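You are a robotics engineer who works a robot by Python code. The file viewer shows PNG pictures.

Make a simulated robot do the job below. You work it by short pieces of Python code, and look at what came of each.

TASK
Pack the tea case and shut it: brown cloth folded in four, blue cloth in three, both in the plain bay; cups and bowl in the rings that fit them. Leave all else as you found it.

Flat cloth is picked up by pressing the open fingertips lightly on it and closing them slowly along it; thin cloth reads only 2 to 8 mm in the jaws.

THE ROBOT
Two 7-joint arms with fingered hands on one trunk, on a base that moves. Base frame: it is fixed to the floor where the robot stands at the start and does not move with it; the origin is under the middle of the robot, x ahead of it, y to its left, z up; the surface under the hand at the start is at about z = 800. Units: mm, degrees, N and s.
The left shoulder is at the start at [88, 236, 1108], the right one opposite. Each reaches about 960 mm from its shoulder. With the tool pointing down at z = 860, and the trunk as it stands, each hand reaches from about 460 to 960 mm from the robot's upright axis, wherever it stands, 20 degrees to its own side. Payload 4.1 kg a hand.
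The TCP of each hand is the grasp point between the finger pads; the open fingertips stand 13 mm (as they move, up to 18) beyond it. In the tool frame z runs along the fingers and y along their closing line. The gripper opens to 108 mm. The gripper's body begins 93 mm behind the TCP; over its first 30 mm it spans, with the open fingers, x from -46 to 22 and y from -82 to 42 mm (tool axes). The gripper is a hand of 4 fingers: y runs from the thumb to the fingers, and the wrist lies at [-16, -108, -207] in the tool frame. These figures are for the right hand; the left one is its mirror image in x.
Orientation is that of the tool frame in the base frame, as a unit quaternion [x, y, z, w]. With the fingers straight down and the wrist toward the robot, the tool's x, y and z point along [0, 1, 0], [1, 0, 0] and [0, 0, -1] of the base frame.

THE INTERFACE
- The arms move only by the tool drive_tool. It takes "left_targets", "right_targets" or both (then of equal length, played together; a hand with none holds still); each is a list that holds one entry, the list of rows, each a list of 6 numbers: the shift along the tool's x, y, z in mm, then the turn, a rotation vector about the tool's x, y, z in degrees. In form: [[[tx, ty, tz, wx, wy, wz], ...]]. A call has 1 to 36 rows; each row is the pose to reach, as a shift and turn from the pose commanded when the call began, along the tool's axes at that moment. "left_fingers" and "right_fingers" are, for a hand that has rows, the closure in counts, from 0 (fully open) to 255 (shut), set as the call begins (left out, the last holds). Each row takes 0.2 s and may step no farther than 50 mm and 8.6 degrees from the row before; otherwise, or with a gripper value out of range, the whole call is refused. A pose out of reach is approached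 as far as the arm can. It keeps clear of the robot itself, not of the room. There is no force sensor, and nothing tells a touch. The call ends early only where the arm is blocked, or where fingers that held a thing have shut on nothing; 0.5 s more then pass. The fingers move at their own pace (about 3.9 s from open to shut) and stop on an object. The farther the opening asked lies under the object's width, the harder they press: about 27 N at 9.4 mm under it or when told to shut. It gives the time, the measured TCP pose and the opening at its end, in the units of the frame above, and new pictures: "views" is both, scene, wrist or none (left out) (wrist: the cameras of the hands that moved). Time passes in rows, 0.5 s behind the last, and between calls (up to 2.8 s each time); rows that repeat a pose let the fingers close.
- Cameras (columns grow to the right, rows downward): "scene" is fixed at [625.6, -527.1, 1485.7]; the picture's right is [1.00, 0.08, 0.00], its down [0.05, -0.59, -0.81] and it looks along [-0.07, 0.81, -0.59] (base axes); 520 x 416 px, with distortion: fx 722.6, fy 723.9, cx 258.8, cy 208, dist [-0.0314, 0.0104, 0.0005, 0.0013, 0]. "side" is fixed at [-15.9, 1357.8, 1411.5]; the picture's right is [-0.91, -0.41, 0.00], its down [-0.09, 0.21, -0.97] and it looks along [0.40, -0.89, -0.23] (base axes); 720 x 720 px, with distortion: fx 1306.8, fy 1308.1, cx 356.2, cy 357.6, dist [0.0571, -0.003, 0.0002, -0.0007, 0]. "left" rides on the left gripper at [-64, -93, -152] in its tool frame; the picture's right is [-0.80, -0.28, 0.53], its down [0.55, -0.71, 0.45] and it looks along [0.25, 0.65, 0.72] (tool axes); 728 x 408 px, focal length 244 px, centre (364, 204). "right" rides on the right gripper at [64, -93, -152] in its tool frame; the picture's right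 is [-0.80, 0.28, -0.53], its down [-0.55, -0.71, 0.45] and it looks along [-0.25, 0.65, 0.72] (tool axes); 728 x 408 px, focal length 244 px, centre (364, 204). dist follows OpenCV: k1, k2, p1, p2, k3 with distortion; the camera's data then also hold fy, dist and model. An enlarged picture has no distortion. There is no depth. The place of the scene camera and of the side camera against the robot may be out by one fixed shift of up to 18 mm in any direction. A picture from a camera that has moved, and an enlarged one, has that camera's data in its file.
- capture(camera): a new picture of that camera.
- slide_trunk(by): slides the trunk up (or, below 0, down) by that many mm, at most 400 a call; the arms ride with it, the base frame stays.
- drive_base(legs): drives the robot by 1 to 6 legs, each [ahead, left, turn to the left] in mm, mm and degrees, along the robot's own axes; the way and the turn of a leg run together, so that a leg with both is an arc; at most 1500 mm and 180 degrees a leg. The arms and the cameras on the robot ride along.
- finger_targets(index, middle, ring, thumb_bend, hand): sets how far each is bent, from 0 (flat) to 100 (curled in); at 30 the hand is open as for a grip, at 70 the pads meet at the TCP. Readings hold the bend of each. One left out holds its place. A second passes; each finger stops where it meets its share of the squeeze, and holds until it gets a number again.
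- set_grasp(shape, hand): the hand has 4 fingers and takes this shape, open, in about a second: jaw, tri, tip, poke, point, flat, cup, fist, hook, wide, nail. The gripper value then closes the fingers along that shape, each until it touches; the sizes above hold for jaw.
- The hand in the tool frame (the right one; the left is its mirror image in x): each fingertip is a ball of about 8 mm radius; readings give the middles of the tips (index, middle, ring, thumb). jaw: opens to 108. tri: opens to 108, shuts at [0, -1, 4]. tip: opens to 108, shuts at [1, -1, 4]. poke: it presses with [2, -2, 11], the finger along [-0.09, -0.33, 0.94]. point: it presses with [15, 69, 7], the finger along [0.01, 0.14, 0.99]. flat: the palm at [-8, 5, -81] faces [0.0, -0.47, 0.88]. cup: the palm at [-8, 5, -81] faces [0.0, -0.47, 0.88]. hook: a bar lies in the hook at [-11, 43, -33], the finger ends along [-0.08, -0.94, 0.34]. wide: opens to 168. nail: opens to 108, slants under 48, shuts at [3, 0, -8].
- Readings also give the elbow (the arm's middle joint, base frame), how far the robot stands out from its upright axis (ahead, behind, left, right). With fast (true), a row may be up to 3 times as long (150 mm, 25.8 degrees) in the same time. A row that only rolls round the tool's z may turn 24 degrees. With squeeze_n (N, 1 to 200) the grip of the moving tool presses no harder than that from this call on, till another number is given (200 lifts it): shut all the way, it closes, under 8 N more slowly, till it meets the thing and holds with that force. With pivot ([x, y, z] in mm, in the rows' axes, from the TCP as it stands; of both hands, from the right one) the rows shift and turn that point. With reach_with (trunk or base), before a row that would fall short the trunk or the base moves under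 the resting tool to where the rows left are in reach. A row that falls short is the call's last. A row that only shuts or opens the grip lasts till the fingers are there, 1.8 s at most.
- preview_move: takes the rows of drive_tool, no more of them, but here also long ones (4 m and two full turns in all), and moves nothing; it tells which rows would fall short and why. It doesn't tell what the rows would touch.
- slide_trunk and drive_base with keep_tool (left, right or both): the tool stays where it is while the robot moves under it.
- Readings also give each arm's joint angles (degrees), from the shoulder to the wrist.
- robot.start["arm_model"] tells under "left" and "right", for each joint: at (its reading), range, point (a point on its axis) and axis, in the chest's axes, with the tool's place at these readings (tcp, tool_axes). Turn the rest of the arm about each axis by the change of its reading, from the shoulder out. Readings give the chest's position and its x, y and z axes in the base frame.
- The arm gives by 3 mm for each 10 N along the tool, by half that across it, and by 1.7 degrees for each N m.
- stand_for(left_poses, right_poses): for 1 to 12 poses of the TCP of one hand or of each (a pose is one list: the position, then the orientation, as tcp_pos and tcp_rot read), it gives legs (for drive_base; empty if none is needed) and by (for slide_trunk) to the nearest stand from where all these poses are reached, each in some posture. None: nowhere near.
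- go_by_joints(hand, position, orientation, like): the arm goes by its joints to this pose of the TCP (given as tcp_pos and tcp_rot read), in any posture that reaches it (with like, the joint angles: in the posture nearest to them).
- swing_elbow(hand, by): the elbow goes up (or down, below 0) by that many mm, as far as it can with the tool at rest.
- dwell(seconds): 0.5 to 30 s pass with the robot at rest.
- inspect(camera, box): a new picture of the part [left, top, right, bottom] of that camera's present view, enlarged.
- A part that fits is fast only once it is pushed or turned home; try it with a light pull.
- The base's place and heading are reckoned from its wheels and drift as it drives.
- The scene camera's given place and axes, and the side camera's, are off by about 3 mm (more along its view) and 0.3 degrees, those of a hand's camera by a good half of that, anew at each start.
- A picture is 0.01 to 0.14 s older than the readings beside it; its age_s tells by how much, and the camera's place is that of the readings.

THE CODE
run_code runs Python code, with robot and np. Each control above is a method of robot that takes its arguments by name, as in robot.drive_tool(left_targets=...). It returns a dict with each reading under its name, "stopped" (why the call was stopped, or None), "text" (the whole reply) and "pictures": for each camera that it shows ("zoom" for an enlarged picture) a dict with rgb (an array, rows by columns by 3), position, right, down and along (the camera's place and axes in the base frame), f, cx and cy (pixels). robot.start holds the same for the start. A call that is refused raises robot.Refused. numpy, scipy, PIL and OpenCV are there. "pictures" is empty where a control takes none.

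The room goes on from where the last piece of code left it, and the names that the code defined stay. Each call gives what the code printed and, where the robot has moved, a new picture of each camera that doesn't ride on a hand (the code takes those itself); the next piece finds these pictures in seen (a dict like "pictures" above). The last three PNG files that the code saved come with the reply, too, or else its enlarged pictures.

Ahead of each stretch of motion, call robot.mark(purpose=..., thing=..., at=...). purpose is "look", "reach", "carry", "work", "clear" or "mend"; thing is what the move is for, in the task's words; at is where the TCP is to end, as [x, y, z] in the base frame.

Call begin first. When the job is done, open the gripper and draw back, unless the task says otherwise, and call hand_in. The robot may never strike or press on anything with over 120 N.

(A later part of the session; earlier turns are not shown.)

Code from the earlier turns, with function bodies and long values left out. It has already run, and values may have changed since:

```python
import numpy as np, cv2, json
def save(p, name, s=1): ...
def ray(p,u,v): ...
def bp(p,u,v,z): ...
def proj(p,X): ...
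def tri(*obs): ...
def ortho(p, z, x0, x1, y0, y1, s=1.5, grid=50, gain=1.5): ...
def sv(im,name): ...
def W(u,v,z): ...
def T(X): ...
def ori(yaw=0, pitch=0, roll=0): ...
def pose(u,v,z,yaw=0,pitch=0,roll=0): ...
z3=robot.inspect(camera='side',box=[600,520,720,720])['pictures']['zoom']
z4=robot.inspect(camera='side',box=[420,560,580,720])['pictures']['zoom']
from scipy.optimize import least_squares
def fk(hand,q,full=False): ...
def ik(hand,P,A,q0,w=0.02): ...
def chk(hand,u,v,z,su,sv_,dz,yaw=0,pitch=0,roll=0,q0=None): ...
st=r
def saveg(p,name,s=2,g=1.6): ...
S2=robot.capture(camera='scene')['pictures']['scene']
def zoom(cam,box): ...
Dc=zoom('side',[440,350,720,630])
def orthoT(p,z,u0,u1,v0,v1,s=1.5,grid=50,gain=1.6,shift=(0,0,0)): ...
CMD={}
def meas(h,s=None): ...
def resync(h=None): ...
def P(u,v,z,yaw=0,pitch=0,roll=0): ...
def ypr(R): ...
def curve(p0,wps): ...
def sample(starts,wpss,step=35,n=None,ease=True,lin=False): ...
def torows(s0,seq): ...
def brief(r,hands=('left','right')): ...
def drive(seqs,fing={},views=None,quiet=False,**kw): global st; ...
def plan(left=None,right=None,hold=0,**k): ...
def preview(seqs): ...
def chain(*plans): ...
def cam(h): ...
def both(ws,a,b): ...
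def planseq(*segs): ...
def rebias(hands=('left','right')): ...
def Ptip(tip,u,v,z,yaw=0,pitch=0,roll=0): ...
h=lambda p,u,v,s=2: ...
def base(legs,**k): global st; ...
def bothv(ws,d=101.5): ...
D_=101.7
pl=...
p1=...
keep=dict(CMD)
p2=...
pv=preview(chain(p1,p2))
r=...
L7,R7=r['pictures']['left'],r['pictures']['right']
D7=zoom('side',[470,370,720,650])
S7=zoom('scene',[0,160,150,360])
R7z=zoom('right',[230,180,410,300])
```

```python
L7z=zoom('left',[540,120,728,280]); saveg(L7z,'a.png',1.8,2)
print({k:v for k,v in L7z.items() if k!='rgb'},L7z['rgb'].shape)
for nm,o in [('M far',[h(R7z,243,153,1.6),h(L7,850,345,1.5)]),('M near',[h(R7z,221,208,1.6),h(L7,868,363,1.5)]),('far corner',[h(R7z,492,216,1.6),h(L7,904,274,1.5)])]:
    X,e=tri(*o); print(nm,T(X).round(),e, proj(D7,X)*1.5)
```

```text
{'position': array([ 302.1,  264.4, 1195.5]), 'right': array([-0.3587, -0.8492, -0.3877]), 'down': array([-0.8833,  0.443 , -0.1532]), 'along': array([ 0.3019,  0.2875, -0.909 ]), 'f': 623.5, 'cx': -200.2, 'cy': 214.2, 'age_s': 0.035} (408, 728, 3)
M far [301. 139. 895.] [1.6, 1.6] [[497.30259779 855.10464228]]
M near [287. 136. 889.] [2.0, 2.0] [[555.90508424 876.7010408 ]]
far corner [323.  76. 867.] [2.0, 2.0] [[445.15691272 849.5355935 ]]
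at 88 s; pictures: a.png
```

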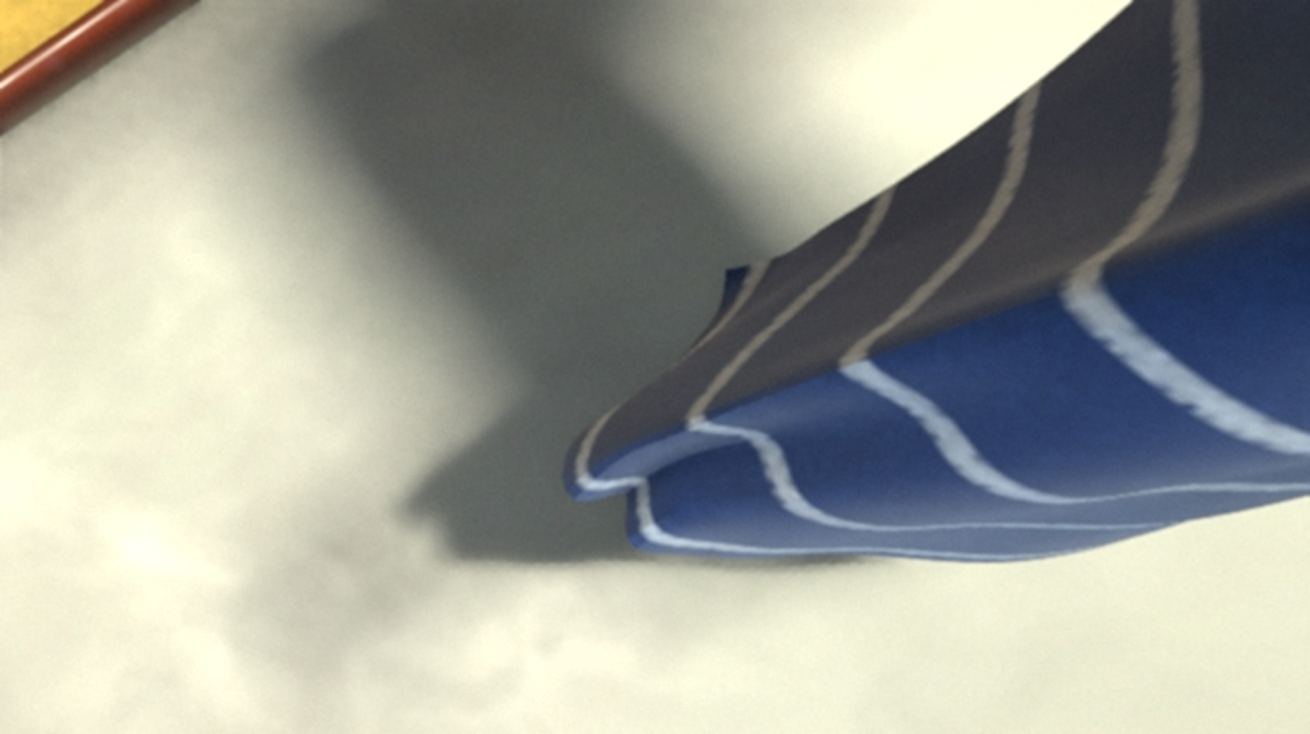

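```python
rebias()
Rg=ori(-10,0,-64); zt=Rg.apply([0,0,1]); crest=W(295,127,914.5)
G=(crest+11*zt,Rg); G0=(crest-35*zt,Rg)
print(T(G[0]).round(),T(G0[0]).round())
robot.mark(purpose='mend',thing='blue cloth',at=[float(a) for a in G[0]])
pl=plan(left=[P(320,225,975,-6,-8,-42),G0],step=32)
keep=dict(CMD); CMD['left']=pl['left'][-1]
rest=plan(left=[G,P(330,190,950,-6,-8,-45),P(420,245,1040,0,-15,-10),P(594,258,1030,0,-8)],step=45); CMD.update(keep)
pv=preview(chain(pl,rest))
pv=preview(pl)
if 'every row' in pv['text']:
    r=drive(pl,{'left':95},views='wrist')
    saveg(r['pictures']['left'],'l.png',1.5); saveg(cam('right'),'r.png',1.5)
    D8=zoom('side',[470,440,720,690]); saveg(D8,'b.png',1.3,2.2)
```

```text
[293. 117. 910.] [300. 158. 930.]
27 rows: every row is in reach
left fingertips at the last pose, as now bent (base frame): [[590.0, 323.0, 1021.0], [587.0, 342.0, 1021.0], [586.0, 360.0, 1026.0], [525.0, 327.0, 1032.0]]
13 rows: every row is in reach
left fingertips at the last pose, as now bent (base frame): [[310.0, 183.0, 936.0], [311.0, 191.0, 919.0], [311.0, 203.0, 905.0], [246.0, 193.0, 926.0]]
left T [300.6 157.9 930.5] ypr [ -9.8  -0.3 -64.3] meas-cmd [ 0.1 -0.   0.7] w 66.3 q [9, 72, -54, 127, -27, 1, 146]
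    tips [[-9.0, 40.8, 5.2], [10.1, 41.4, 4.9], [28.9, 42.0, -0.8], [4.2, -42.5, 3.3]] bend [45.0, 45.0, 45.0, 47.0]
   clock 92.6 chest z 1228.2 stopped None
at 93 s; pictures: scene, side, l.png, r.png, b.png
```

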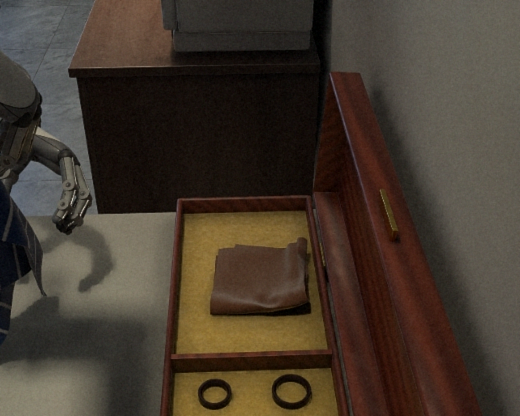

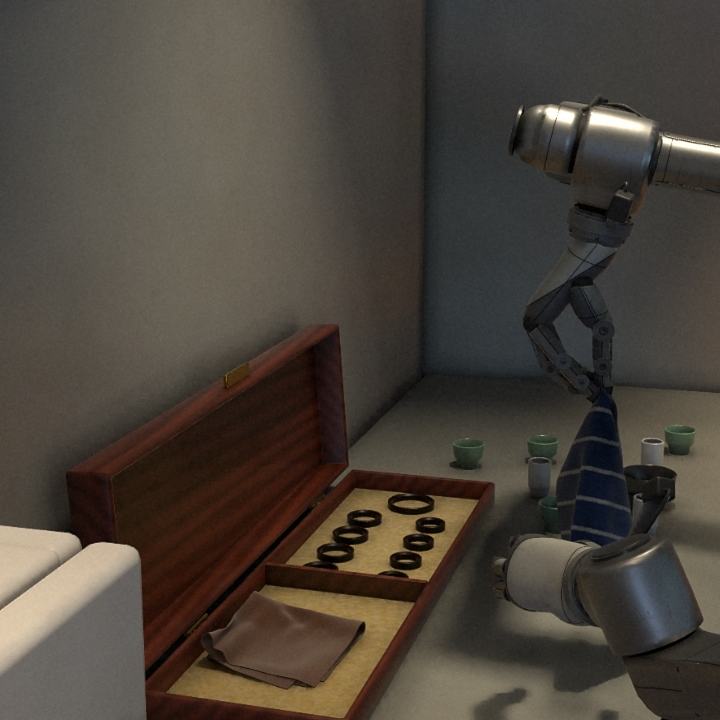

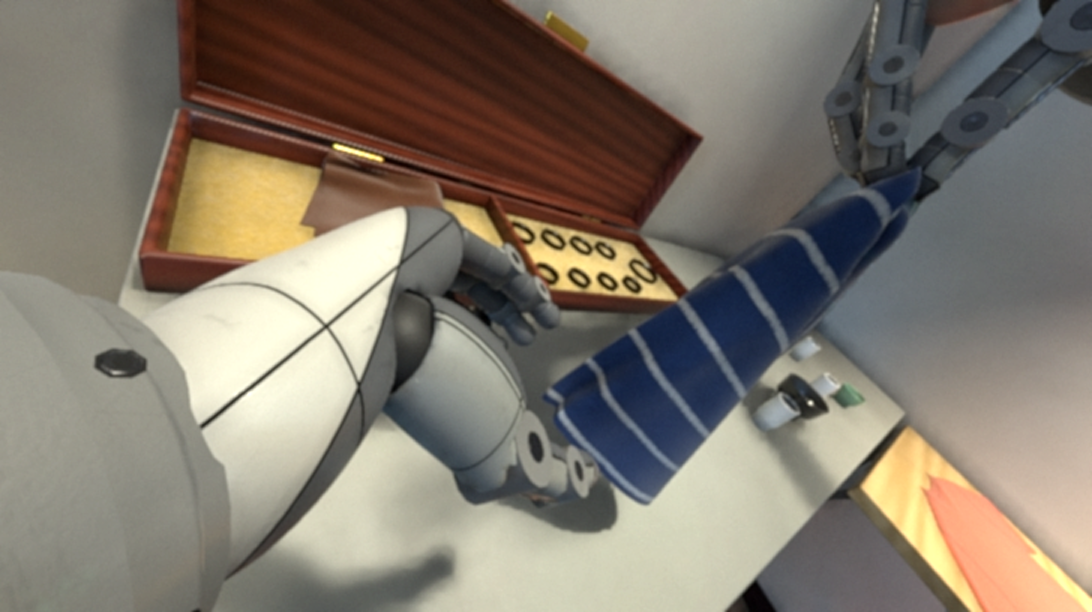

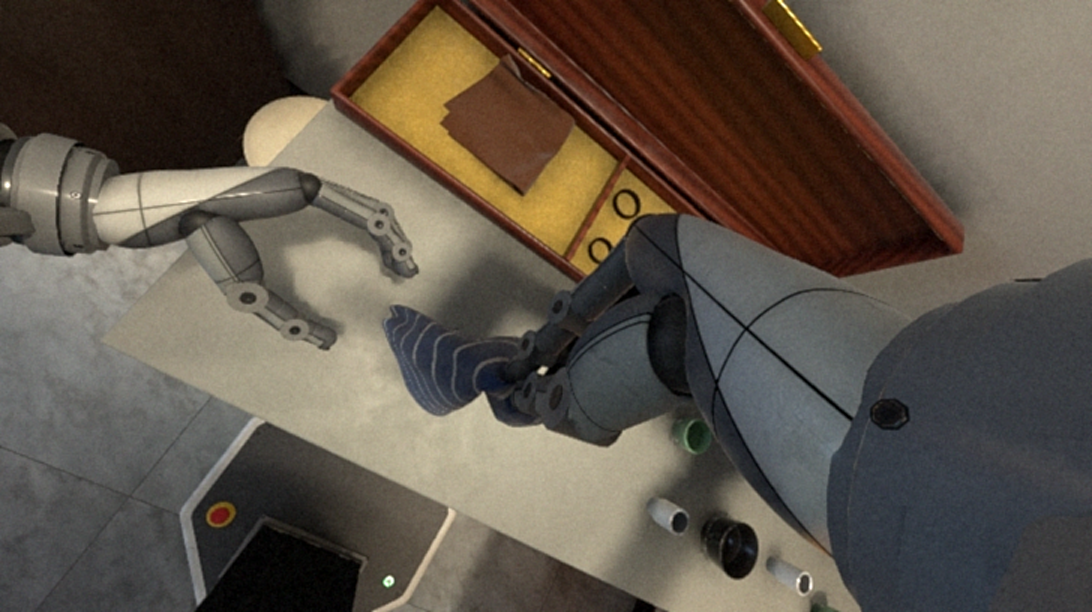

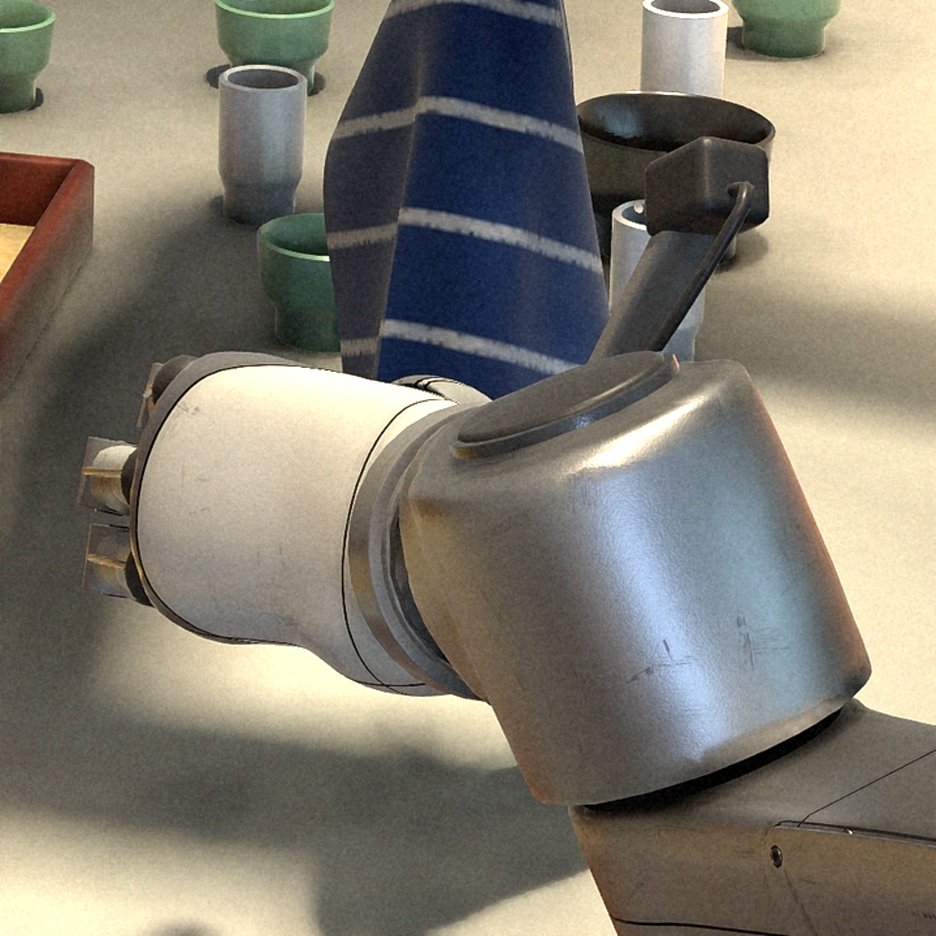

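```python
La=zoom('left',[330,210,470,300]); Ra=zoom('right',[200,160,340,260])
saveg(La,'a.png',1.5,2); saveg(Ra,'b.png',1.5,2)
print(st['left_elbow'])
```

```text
[-56.0, 616.0, 1088.0]
at 93 s; pictures: a.png, b.png
```

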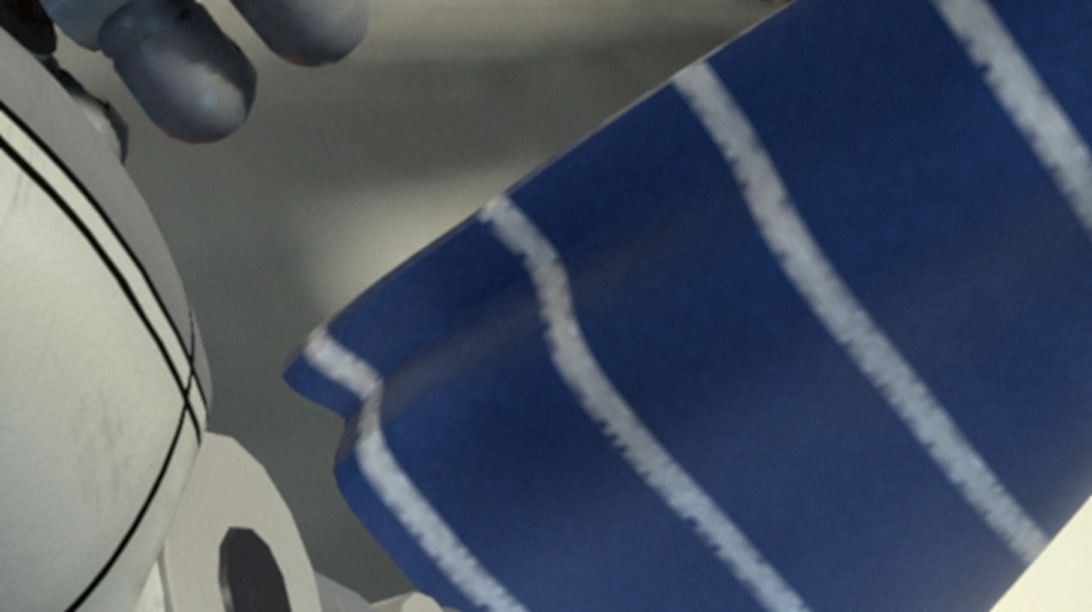

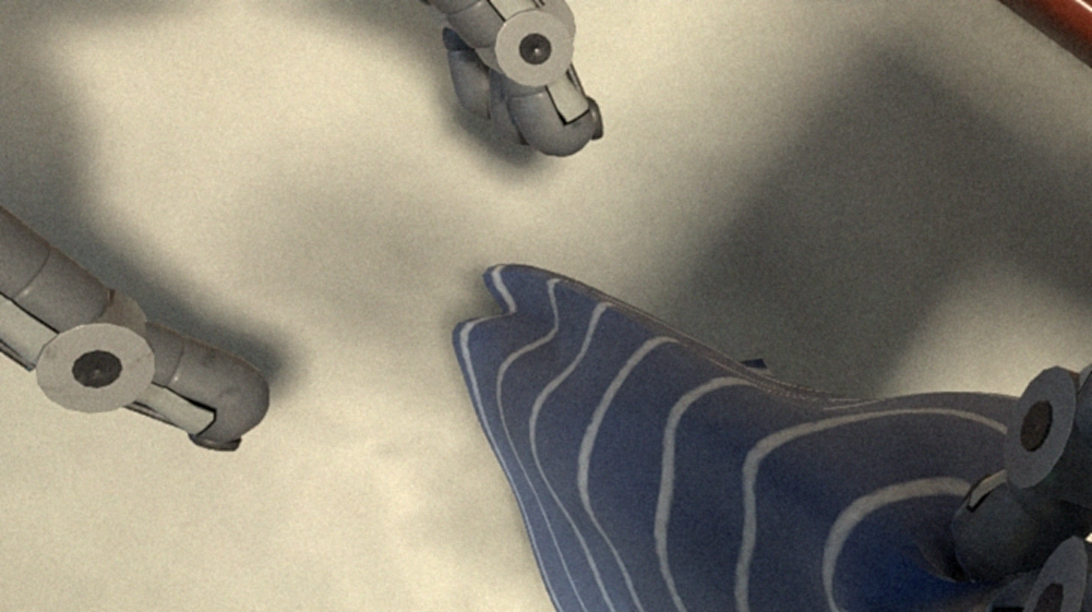

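```python
pL,RL=meas('left')
for nm,o in [('far crest edge',[h(La,285,376,1.5),h(Ra,484,277,1.5)]),('near crest edge',[h(La,335,465,1.5),h(Ra,453,335,1.5)]),('valley s1',[h(La,378,388,1.5),h(Ra,512,308,1.5)]),('far crest s2',[h(La,495,208,1.5),h(Ra,552,284,1.5)]),('far crest s3',[h(La,690,75,1.5),h(Ra,600,308,1.5)])]:
    X,e=tri(*o); print(nm,T(X).round(),e,'tool',RL.inv().apply(X-pL).round(1))
```

```text
far crest edge [308. 139. 898.] [1.1, 1.1] tool [21.9 11.2 30. ]
near crest edge [295. 137. 897.] [1.7, 1.7] tool [20.6 -2.1 33.8]
valley s1 [304. 129. 902.] [0.5, 0.5] tool [13.6  8.3 37.5]
far crest s2 [311. 124. 931.] [0.2, 0.2] tool [-14.   16.1  28.3]
far crest s3 [309. 113. 959.] [0.2, 0.2] tool [-44.   16.1  26.1]
at 93 s; pictures: none, as the robot has not moved
```

```python
G=(CMD['left'][0]+CMD['left'][1].apply([-3,7,44]),CMD['left'][1])
pl=plan(left=[G],n=4,hold=10)
r=drive(pl,{'left':255},views='wrist')
La=zoom('left',[320,190,500,320]); Ra=zoom('right',[200,160,380,290])
saveg(La,'a.png',1.5,2); saveg(Ra,'b.png',1.5,2)
```

```text
left T [299.8 116.  914. ] ypr [ -9.8  -0.3 -64.3] meas-cmd [-0.5 -0.5  0.7] w 0.0 q [14, 66, -62, 127, -28, -6, 145]
    tips [[-9.4, 4.6, 5.1], [11.1, 0.0, 4.5], [27.2, 0.0, 0.3], [-0.7, -8.3, 3.3]] bend [69.0, 72.0, 72.0, 71.0]
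   clock 95.9 chest z 1228.1 stopped None
at 97 s; pictures: scene, side, a.png, b.png
```

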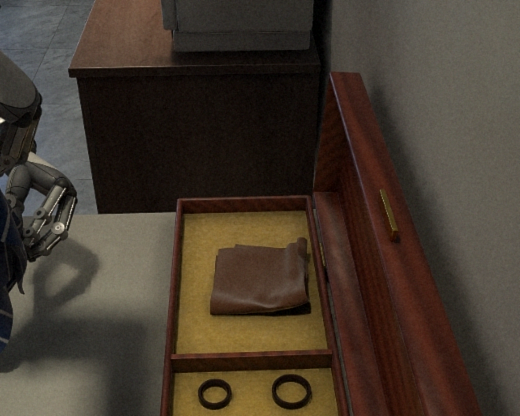

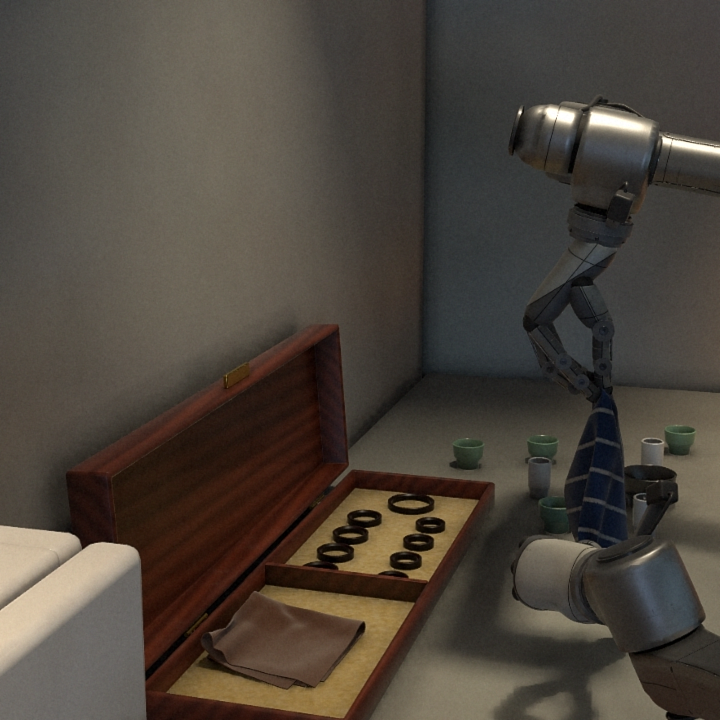

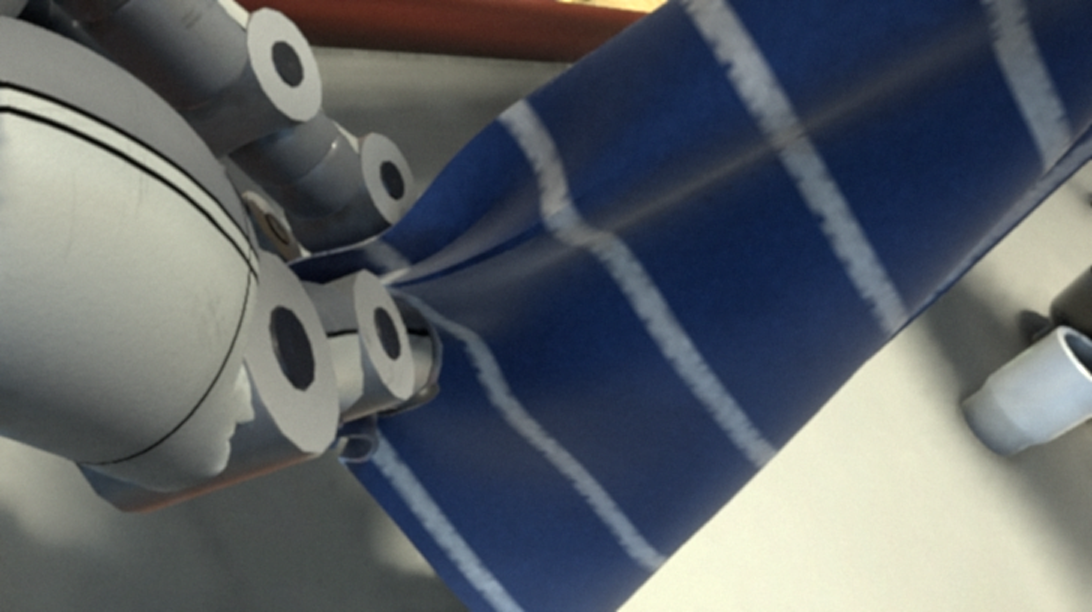

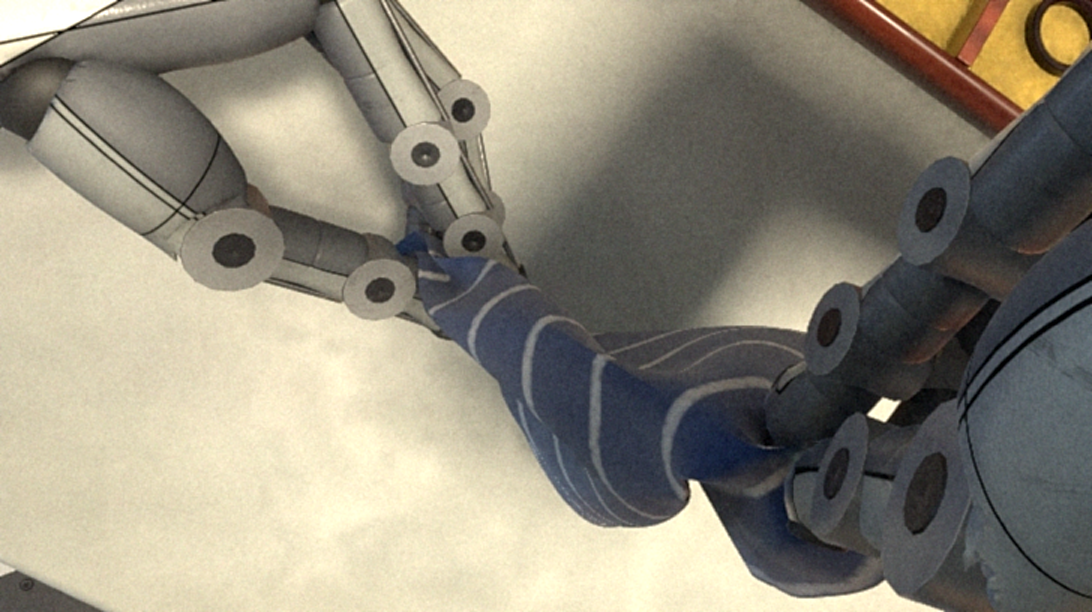

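```python
rebias()
robot.mark(purpose='carry',thing='blue cloth',at=[float(a) for a in W(420,257,1035)])
pl=plan(left=[P(325,184,945,-7,-5,-43),P(370,236,992,-3,-11,-21),P(420,257,1035,0,-15,0)],right=[P(325,52,1077,0,-23),P(370,60,1063,0,-19),P(420,63,1035,0,-15)],n=16)
print([round(float(np.linalg.norm(a[0]-b[0]))) for a,b in zip(pl['left'],pl['right'])])
pv=preview(pl)
if 'every row' in pv['text']:
    r=drive(pl,views='wrist')
    saveg(r['pictures']['left'],'l.png',1.5)
    Sz=zoom('scene',[0,80,270,380]); saveg(Sz,'a.png',2,2.2)
    Dz=zoom('side',[330,430,620,720]); saveg(Dz,'b.png',1.4,2.2)
```

```text
[185, 185, 186, 186, 186, 187, 188, 188, 189, 190, 190, 190, 191, 192, 193, 194]
16 rows: every row is in reach
left fingertips at the last pose, as now bent (base frame): [[389.0, 297.0, 1029.0], [383.0, 318.0, 1031.0], [382.0, 333.0, 1035.0], [377.0, 304.0, 1034.0]]
right fingertips at the last pose, as now bent (base frame): [[409.0, 124.0, 1030.0], [412.0, 104.0, 1030.0], [413.0, 87.0, 1033.0], [400.0, 114.0, 1034.0]]
left T [ 419.9  257.3 1034.7] ypr [  0.  -15.1  -0.2] meas-cmd [-0.1  0.3 -0.3] w 0.0 q [114, 75, -123, 137, 68, -52, 90]
    tips [[-9.4, 4.6, 5.1], [11.1, 0.0, 4.5], [27.2, 0.0, 0.3], [-0.7, -8.3, 3.3]] bend [68.0, 72.0, 72.0, 71.0]
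right T [ 419.8   63.3 1034.5] ypr [  0.1 -14.9  -0.1] meas-cmd [-0.2  0.3 -0.5] w 0.0 q [90, 34, -72, 100, -107, 88, -97]
    tips [[9.8, 1.6, 4.5], [-10.5, 3.4, 4.1], [-26.7, 0.9, 0.3], [0.9, -8.6, 2.9]] bend [70.0, 71.0, 71.0, 70.0]
   clock 100.7 chest z 1227.7 stopped None
at 101 s; pictures: scene, side, l.png, a.png, b.png
```

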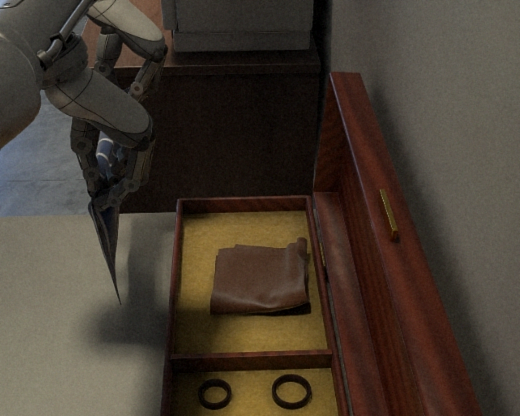

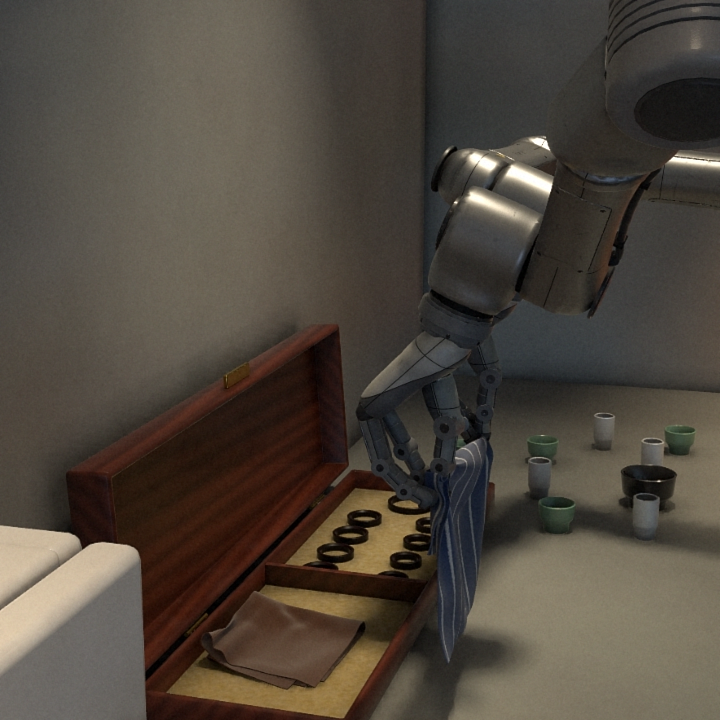

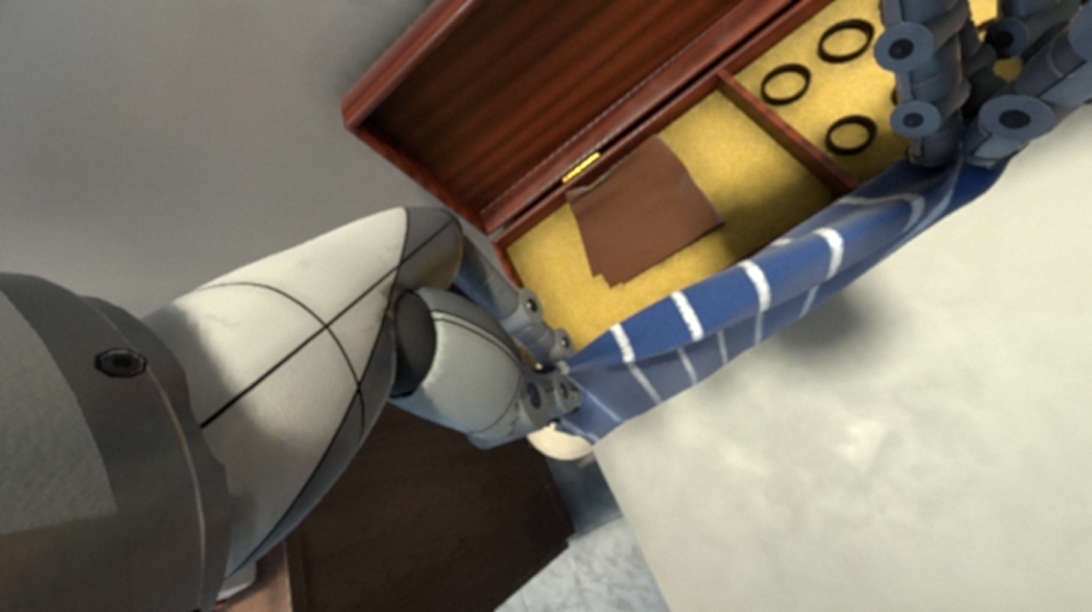

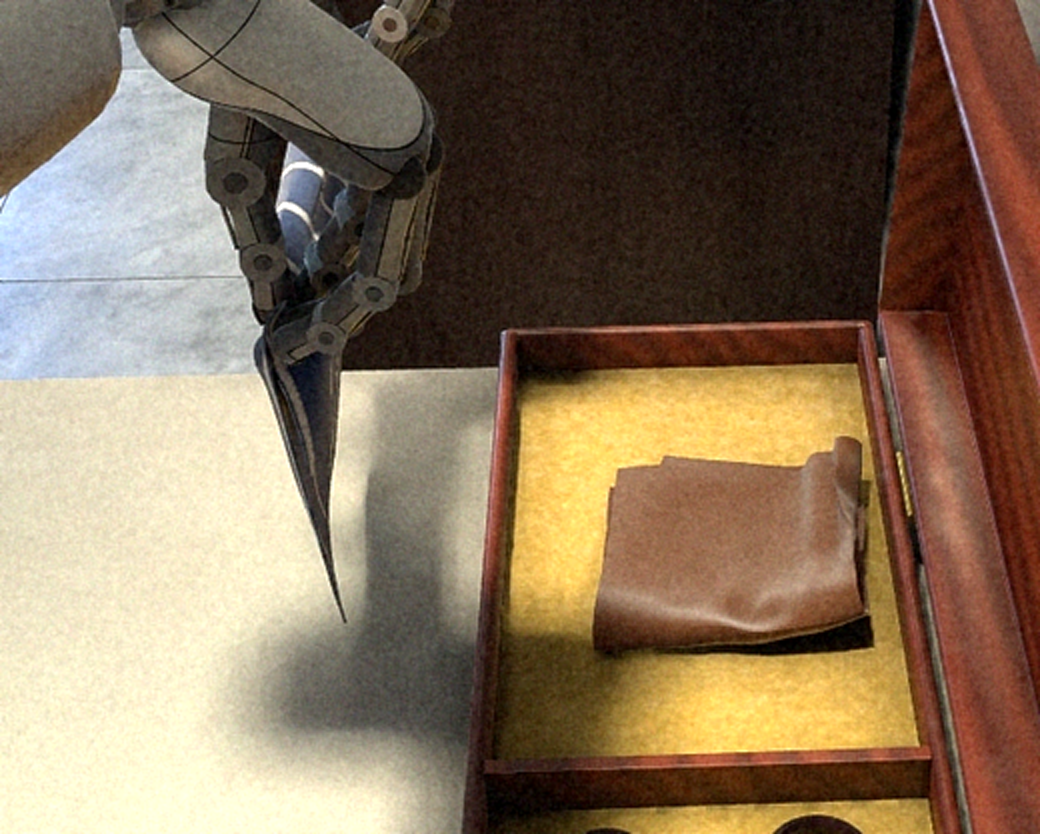

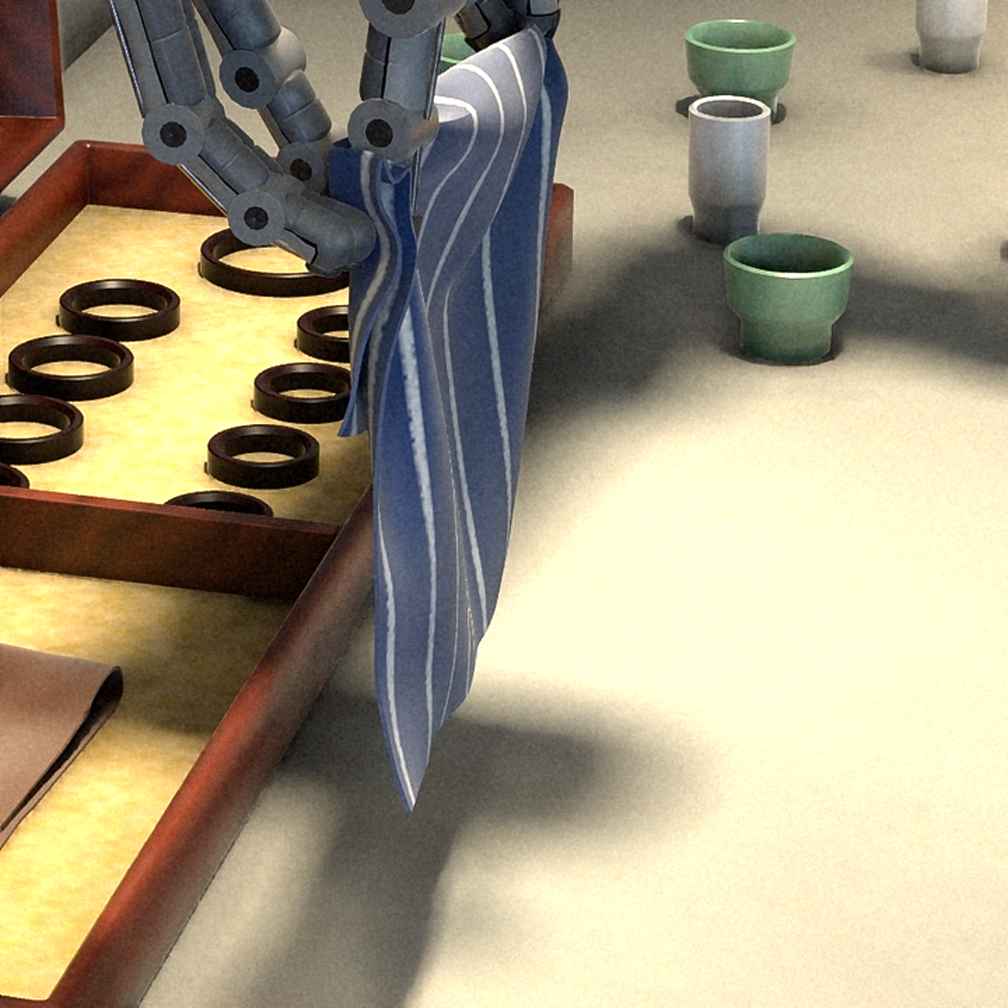

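```python
def fitshift(obs):
    def f(s):
        out=[]
        for X,(p,u,v) in obs:
            q=dict(p); q['position']=np.array(p['position'])+s
            o,d=ray(q,u,v); e=(X-o)-((X-o)@d)*d; out+=list(e)
        return np.r_[out,0.05*s]
    s=least_squares(f,np.zeros(3)); return s.x,np.abs(s.fun).max()
SH={}
SH['side'],e1=fitshift([(W(446,47,801),h(z4,195,448,1.4)),(W(447,1.5,801),h(z4,245,345,1.4)),(W(177.5,48.5,801),h(z3,935,729,1.4)),(W(179,3,801),h(z3,937,635,1.4)),(W(447,-245,801),h(Dc,249,772,1.6)),(W(179,-244,801),h(Dc,1134,866,1.6))])
SH['scene'],e2=fitshift([(W(446,47,801),(S2,145,347)),(W(446.5,315.5,801),(S2,158,220)),(W(447,1.5,801),(S2,141,374)),(W(680,316,808),(S2,306,211))])
print(SH,e1,e2)
def fx(p,cam):
    q=dict(p); q['position']=np.array(p['position'])+SH[cam]; return q
Sx,Dx=fx(Sz,'scene'),fx(Dz,'side')
def onplane_v(p,u,v,vv):
    o,d=ray(p,u,v); o=T(o); d=T(d); return (o+d*(vv-o[1])/d[1]).round(1)
print('left long corner',onplane_v(*h(Dx,412,810,1.4),281),'left flap corner',onplane_v(*h(Dx,340,436,1.4),281),'left top',onplane_v(*h(Dx,360,145,1.4),281))
print('right long corner',onplane_v(*h(Sx,345,622,2),40))
Sz2=zoom('scene',[60,170,160,320]); saveg(Sz2,'a.png',2,3.5)
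saveg(cam('right'),'r.png',2,1.6)
print(st['left_elbow'])
```

```text
{'side': array([  9.62887178, -14.46018384,   0.39696047]), 'scene': array([10.94674823,  1.37402693, -2.56968107])} 0.7401044666209486 2.2122624775153383
left long corner [394.8 281.  880.8] left flap corner [415.2 281.  980.7] left top [ 411.   281.  1058.3]
right long corner [427.2  40.  882. ]
[130.0, 547.0, 1423.0]
at 101 s; pictures: a.png, r.png
```

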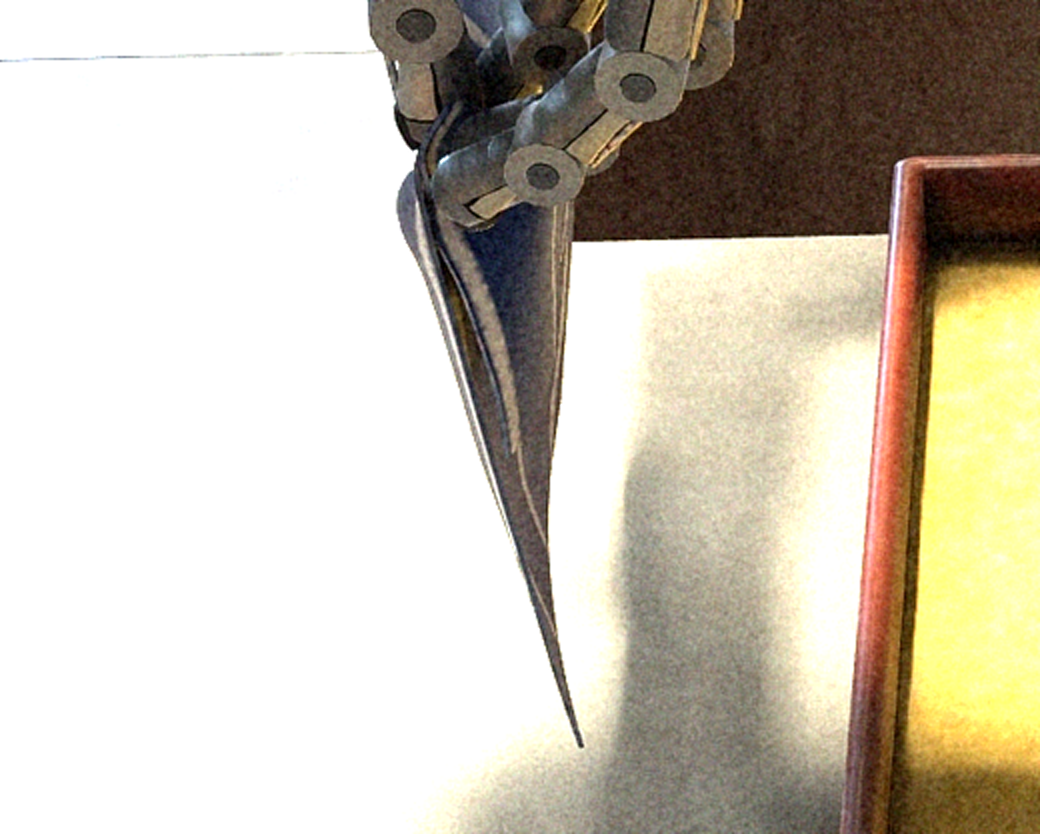

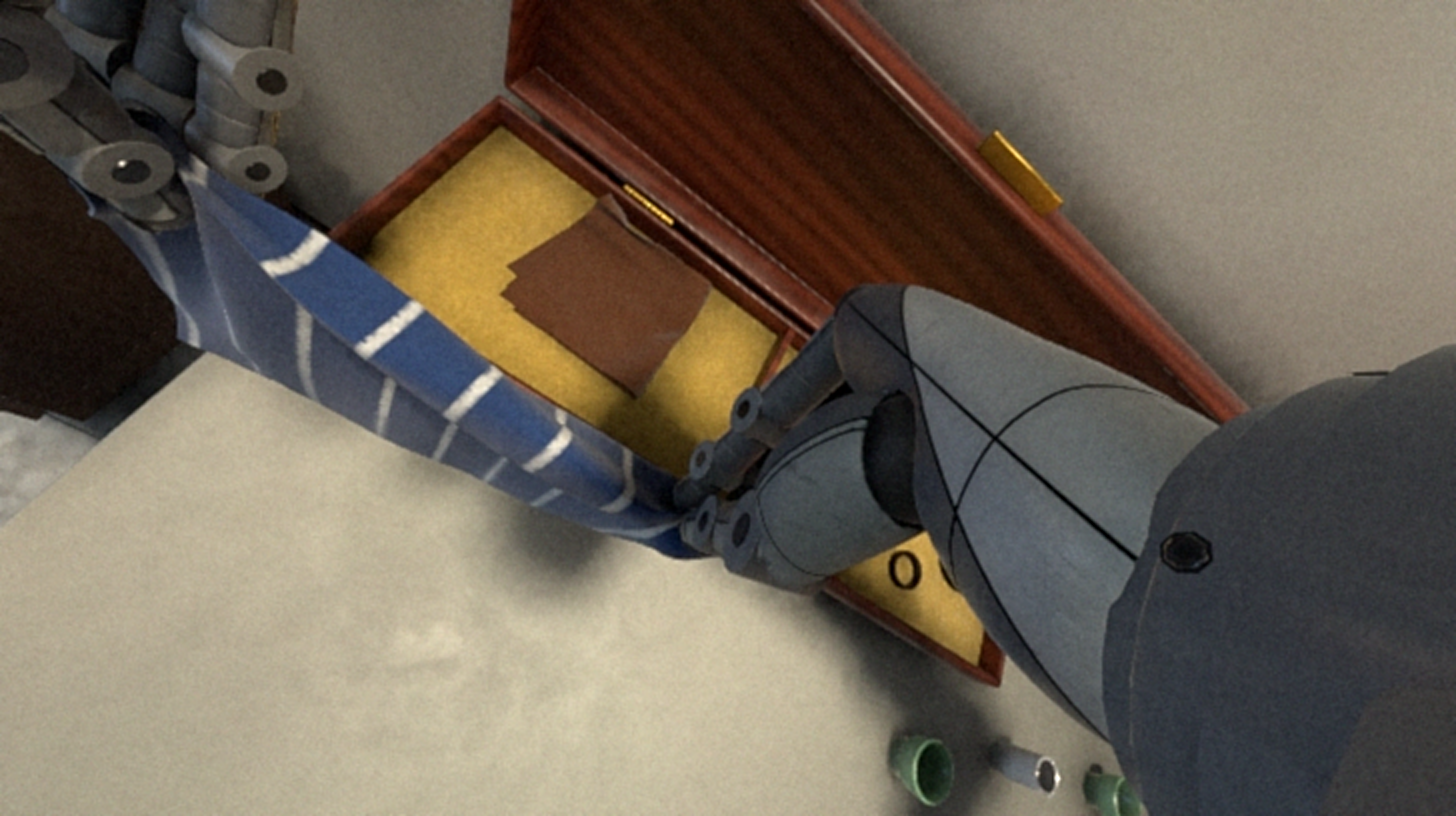

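```python
Rn=cam('right'); Ln=cam('left')
X,e=tri(h(Dx,412,810,1.4),h(Rn,180,338,2),h(Ln,592,447,1.5)); print('left long',T(X).round(),e)
Sx2=fx(Sz2,'scene')
for vv in (30,40,50,60,70):
    Xt=onplane_v(*h(Sx2,581,746,2),vv); X=W(*Xt); print(Xt,'side',(proj(Dx,X)*1.4).round(),'left',(proj(Ln,X)*1.5).round(),'right',(proj(Rn,X)*2).round())
print('right flap',[onplane_v(*h(Sx2,515,452,2),vv) for vv in (40,48)])
a=zoom('left',[480,60,728,260]); saveg(a,'a.png',1.8,2)
```

```text
left long [393. 301. 891.] [2.9, 1.6, 3.6]
[429.5  30.  890.9] side [[488. 413.]] left [[893. 224.]] right [[672. 538.]]
[427.3  40.  881.5] side [[488. 454.]] left [[877. 240.]] right [[653. 534.]]
[425.1  50.  872. ] side [[487. 496.]] left [[861. 255.]] right [[635. 530.]]
[422.9  60.  862.6] side [[487. 537.]] left [[847. 269.]] right [[617. 526.]]
[420.7  70.  853.2] side [[486. 580.]] left [[833. 282.]] right [[600. 523.]]
right flap [array([423.1,  40. , 963.5]), array([421.3,  48. , 957. ])]
at 101 s; pictures: a.png
```

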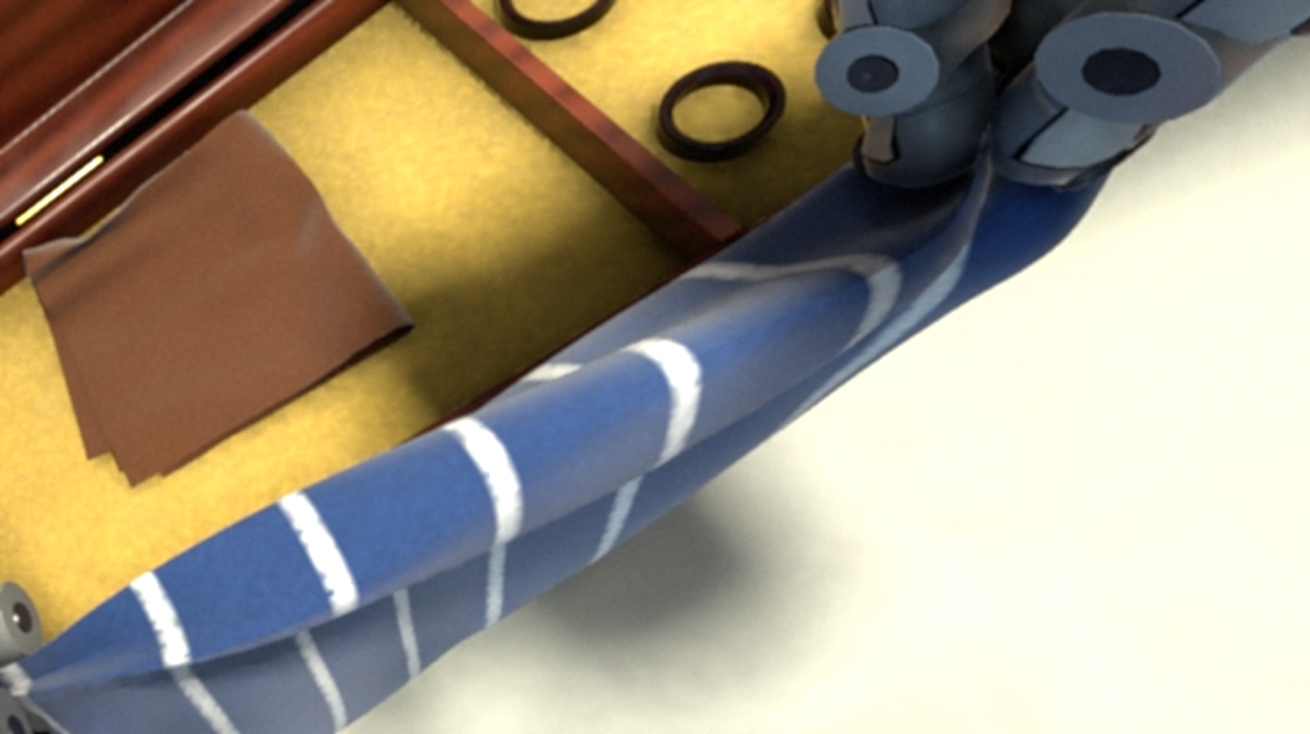

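```python
rebias()
robot.mark(purpose='carry',thing='blue cloth',at=[float(a) for a in W(598,258,985)])
aL,aR=257,62
pl=plan(left=[P(510,aL,1022,0,-11),P(580,aL,1008,0,-6),P(600,aL,987,0,-4)],right=[P(508,aR,1038,0,-11),P(576,aR,1027,0,-6),P(594,aR,1006,0,-4)],n=13)
keep=dict(CMD); CMD.update({k:pl[k][-1] for k in pl})
rest=plan(left=[P(565,aL,955,0,-4),P(508,aL,898,0,-8),P(560,aL,836,0,-30)],right=[P(561,aR,974,0,-4),P(506,aR,917,0,-8),P(579,aR,836,0,-30)],step=30); CMD.update(keep)
pv=preview(chain(pl,rest))
if 'every row' in pv['text']:
    r=drive(pl,views='wrist')
    saveg(r['pictures']['left'],'l.png',1.5)
    Sz=zoom('scene',[130,80,400,380]); saveg(Sz,'a.png',2,2.2)
    Dz=zoom('side',[130,430,420,720]); saveg(Dz,'b.png',1.4,2.2)
```

```text
23 rows: every row is in reach
left fingertips at the last pose, as now bent (base frame): [[528.0, 313.0, 829.0], [521.0, 335.0, 832.0], [521.0, 350.0, 836.0], [516.0, 321.0, 837.0]]
right fingertips at the last pose, as now bent (base frame): [[566.0, 142.0, 832.0], [569.0, 122.0, 831.0], [571.0, 105.0, 835.0], [559.0, 132.0, 838.0]]
left T [600.7 256.6 986.8] ypr [-0.2 -4.2 -0.3] meas-cmd [ 0.7 -0.4 -0.2] w 0.0 q [101, 60, -119, 108, 58, -41, 88]
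    tips [[-9.4, 4.6, 5.1], [11.1, 0.0, 4.5], [27.2, 0.0, 0.3], [-0.7, -8.3, 3.3]] bend [68.0, 72.0, 72.0, 71.0]
right T [ 594.5   61.9 1005.9] ypr [ 0.  -3.9 -0.2] meas-cmd [ 0.5 -0.1 -0.1] w 0.0 q [89, 29, -75, 74, -118, 74, -114]
    tips [[9.8, 1.6, 4.5], [-10.5, 3.4, 4.1], [-26.7, 0.9, 0.3], [0.9, -8.6, 2.9]] bend [70.0, 71.0, 71.0, 70.0]
   clock 104.6 chest z 1228.3 stopped None
at 105 s; pictures: scene, side, l.png, a.png, b.png
```

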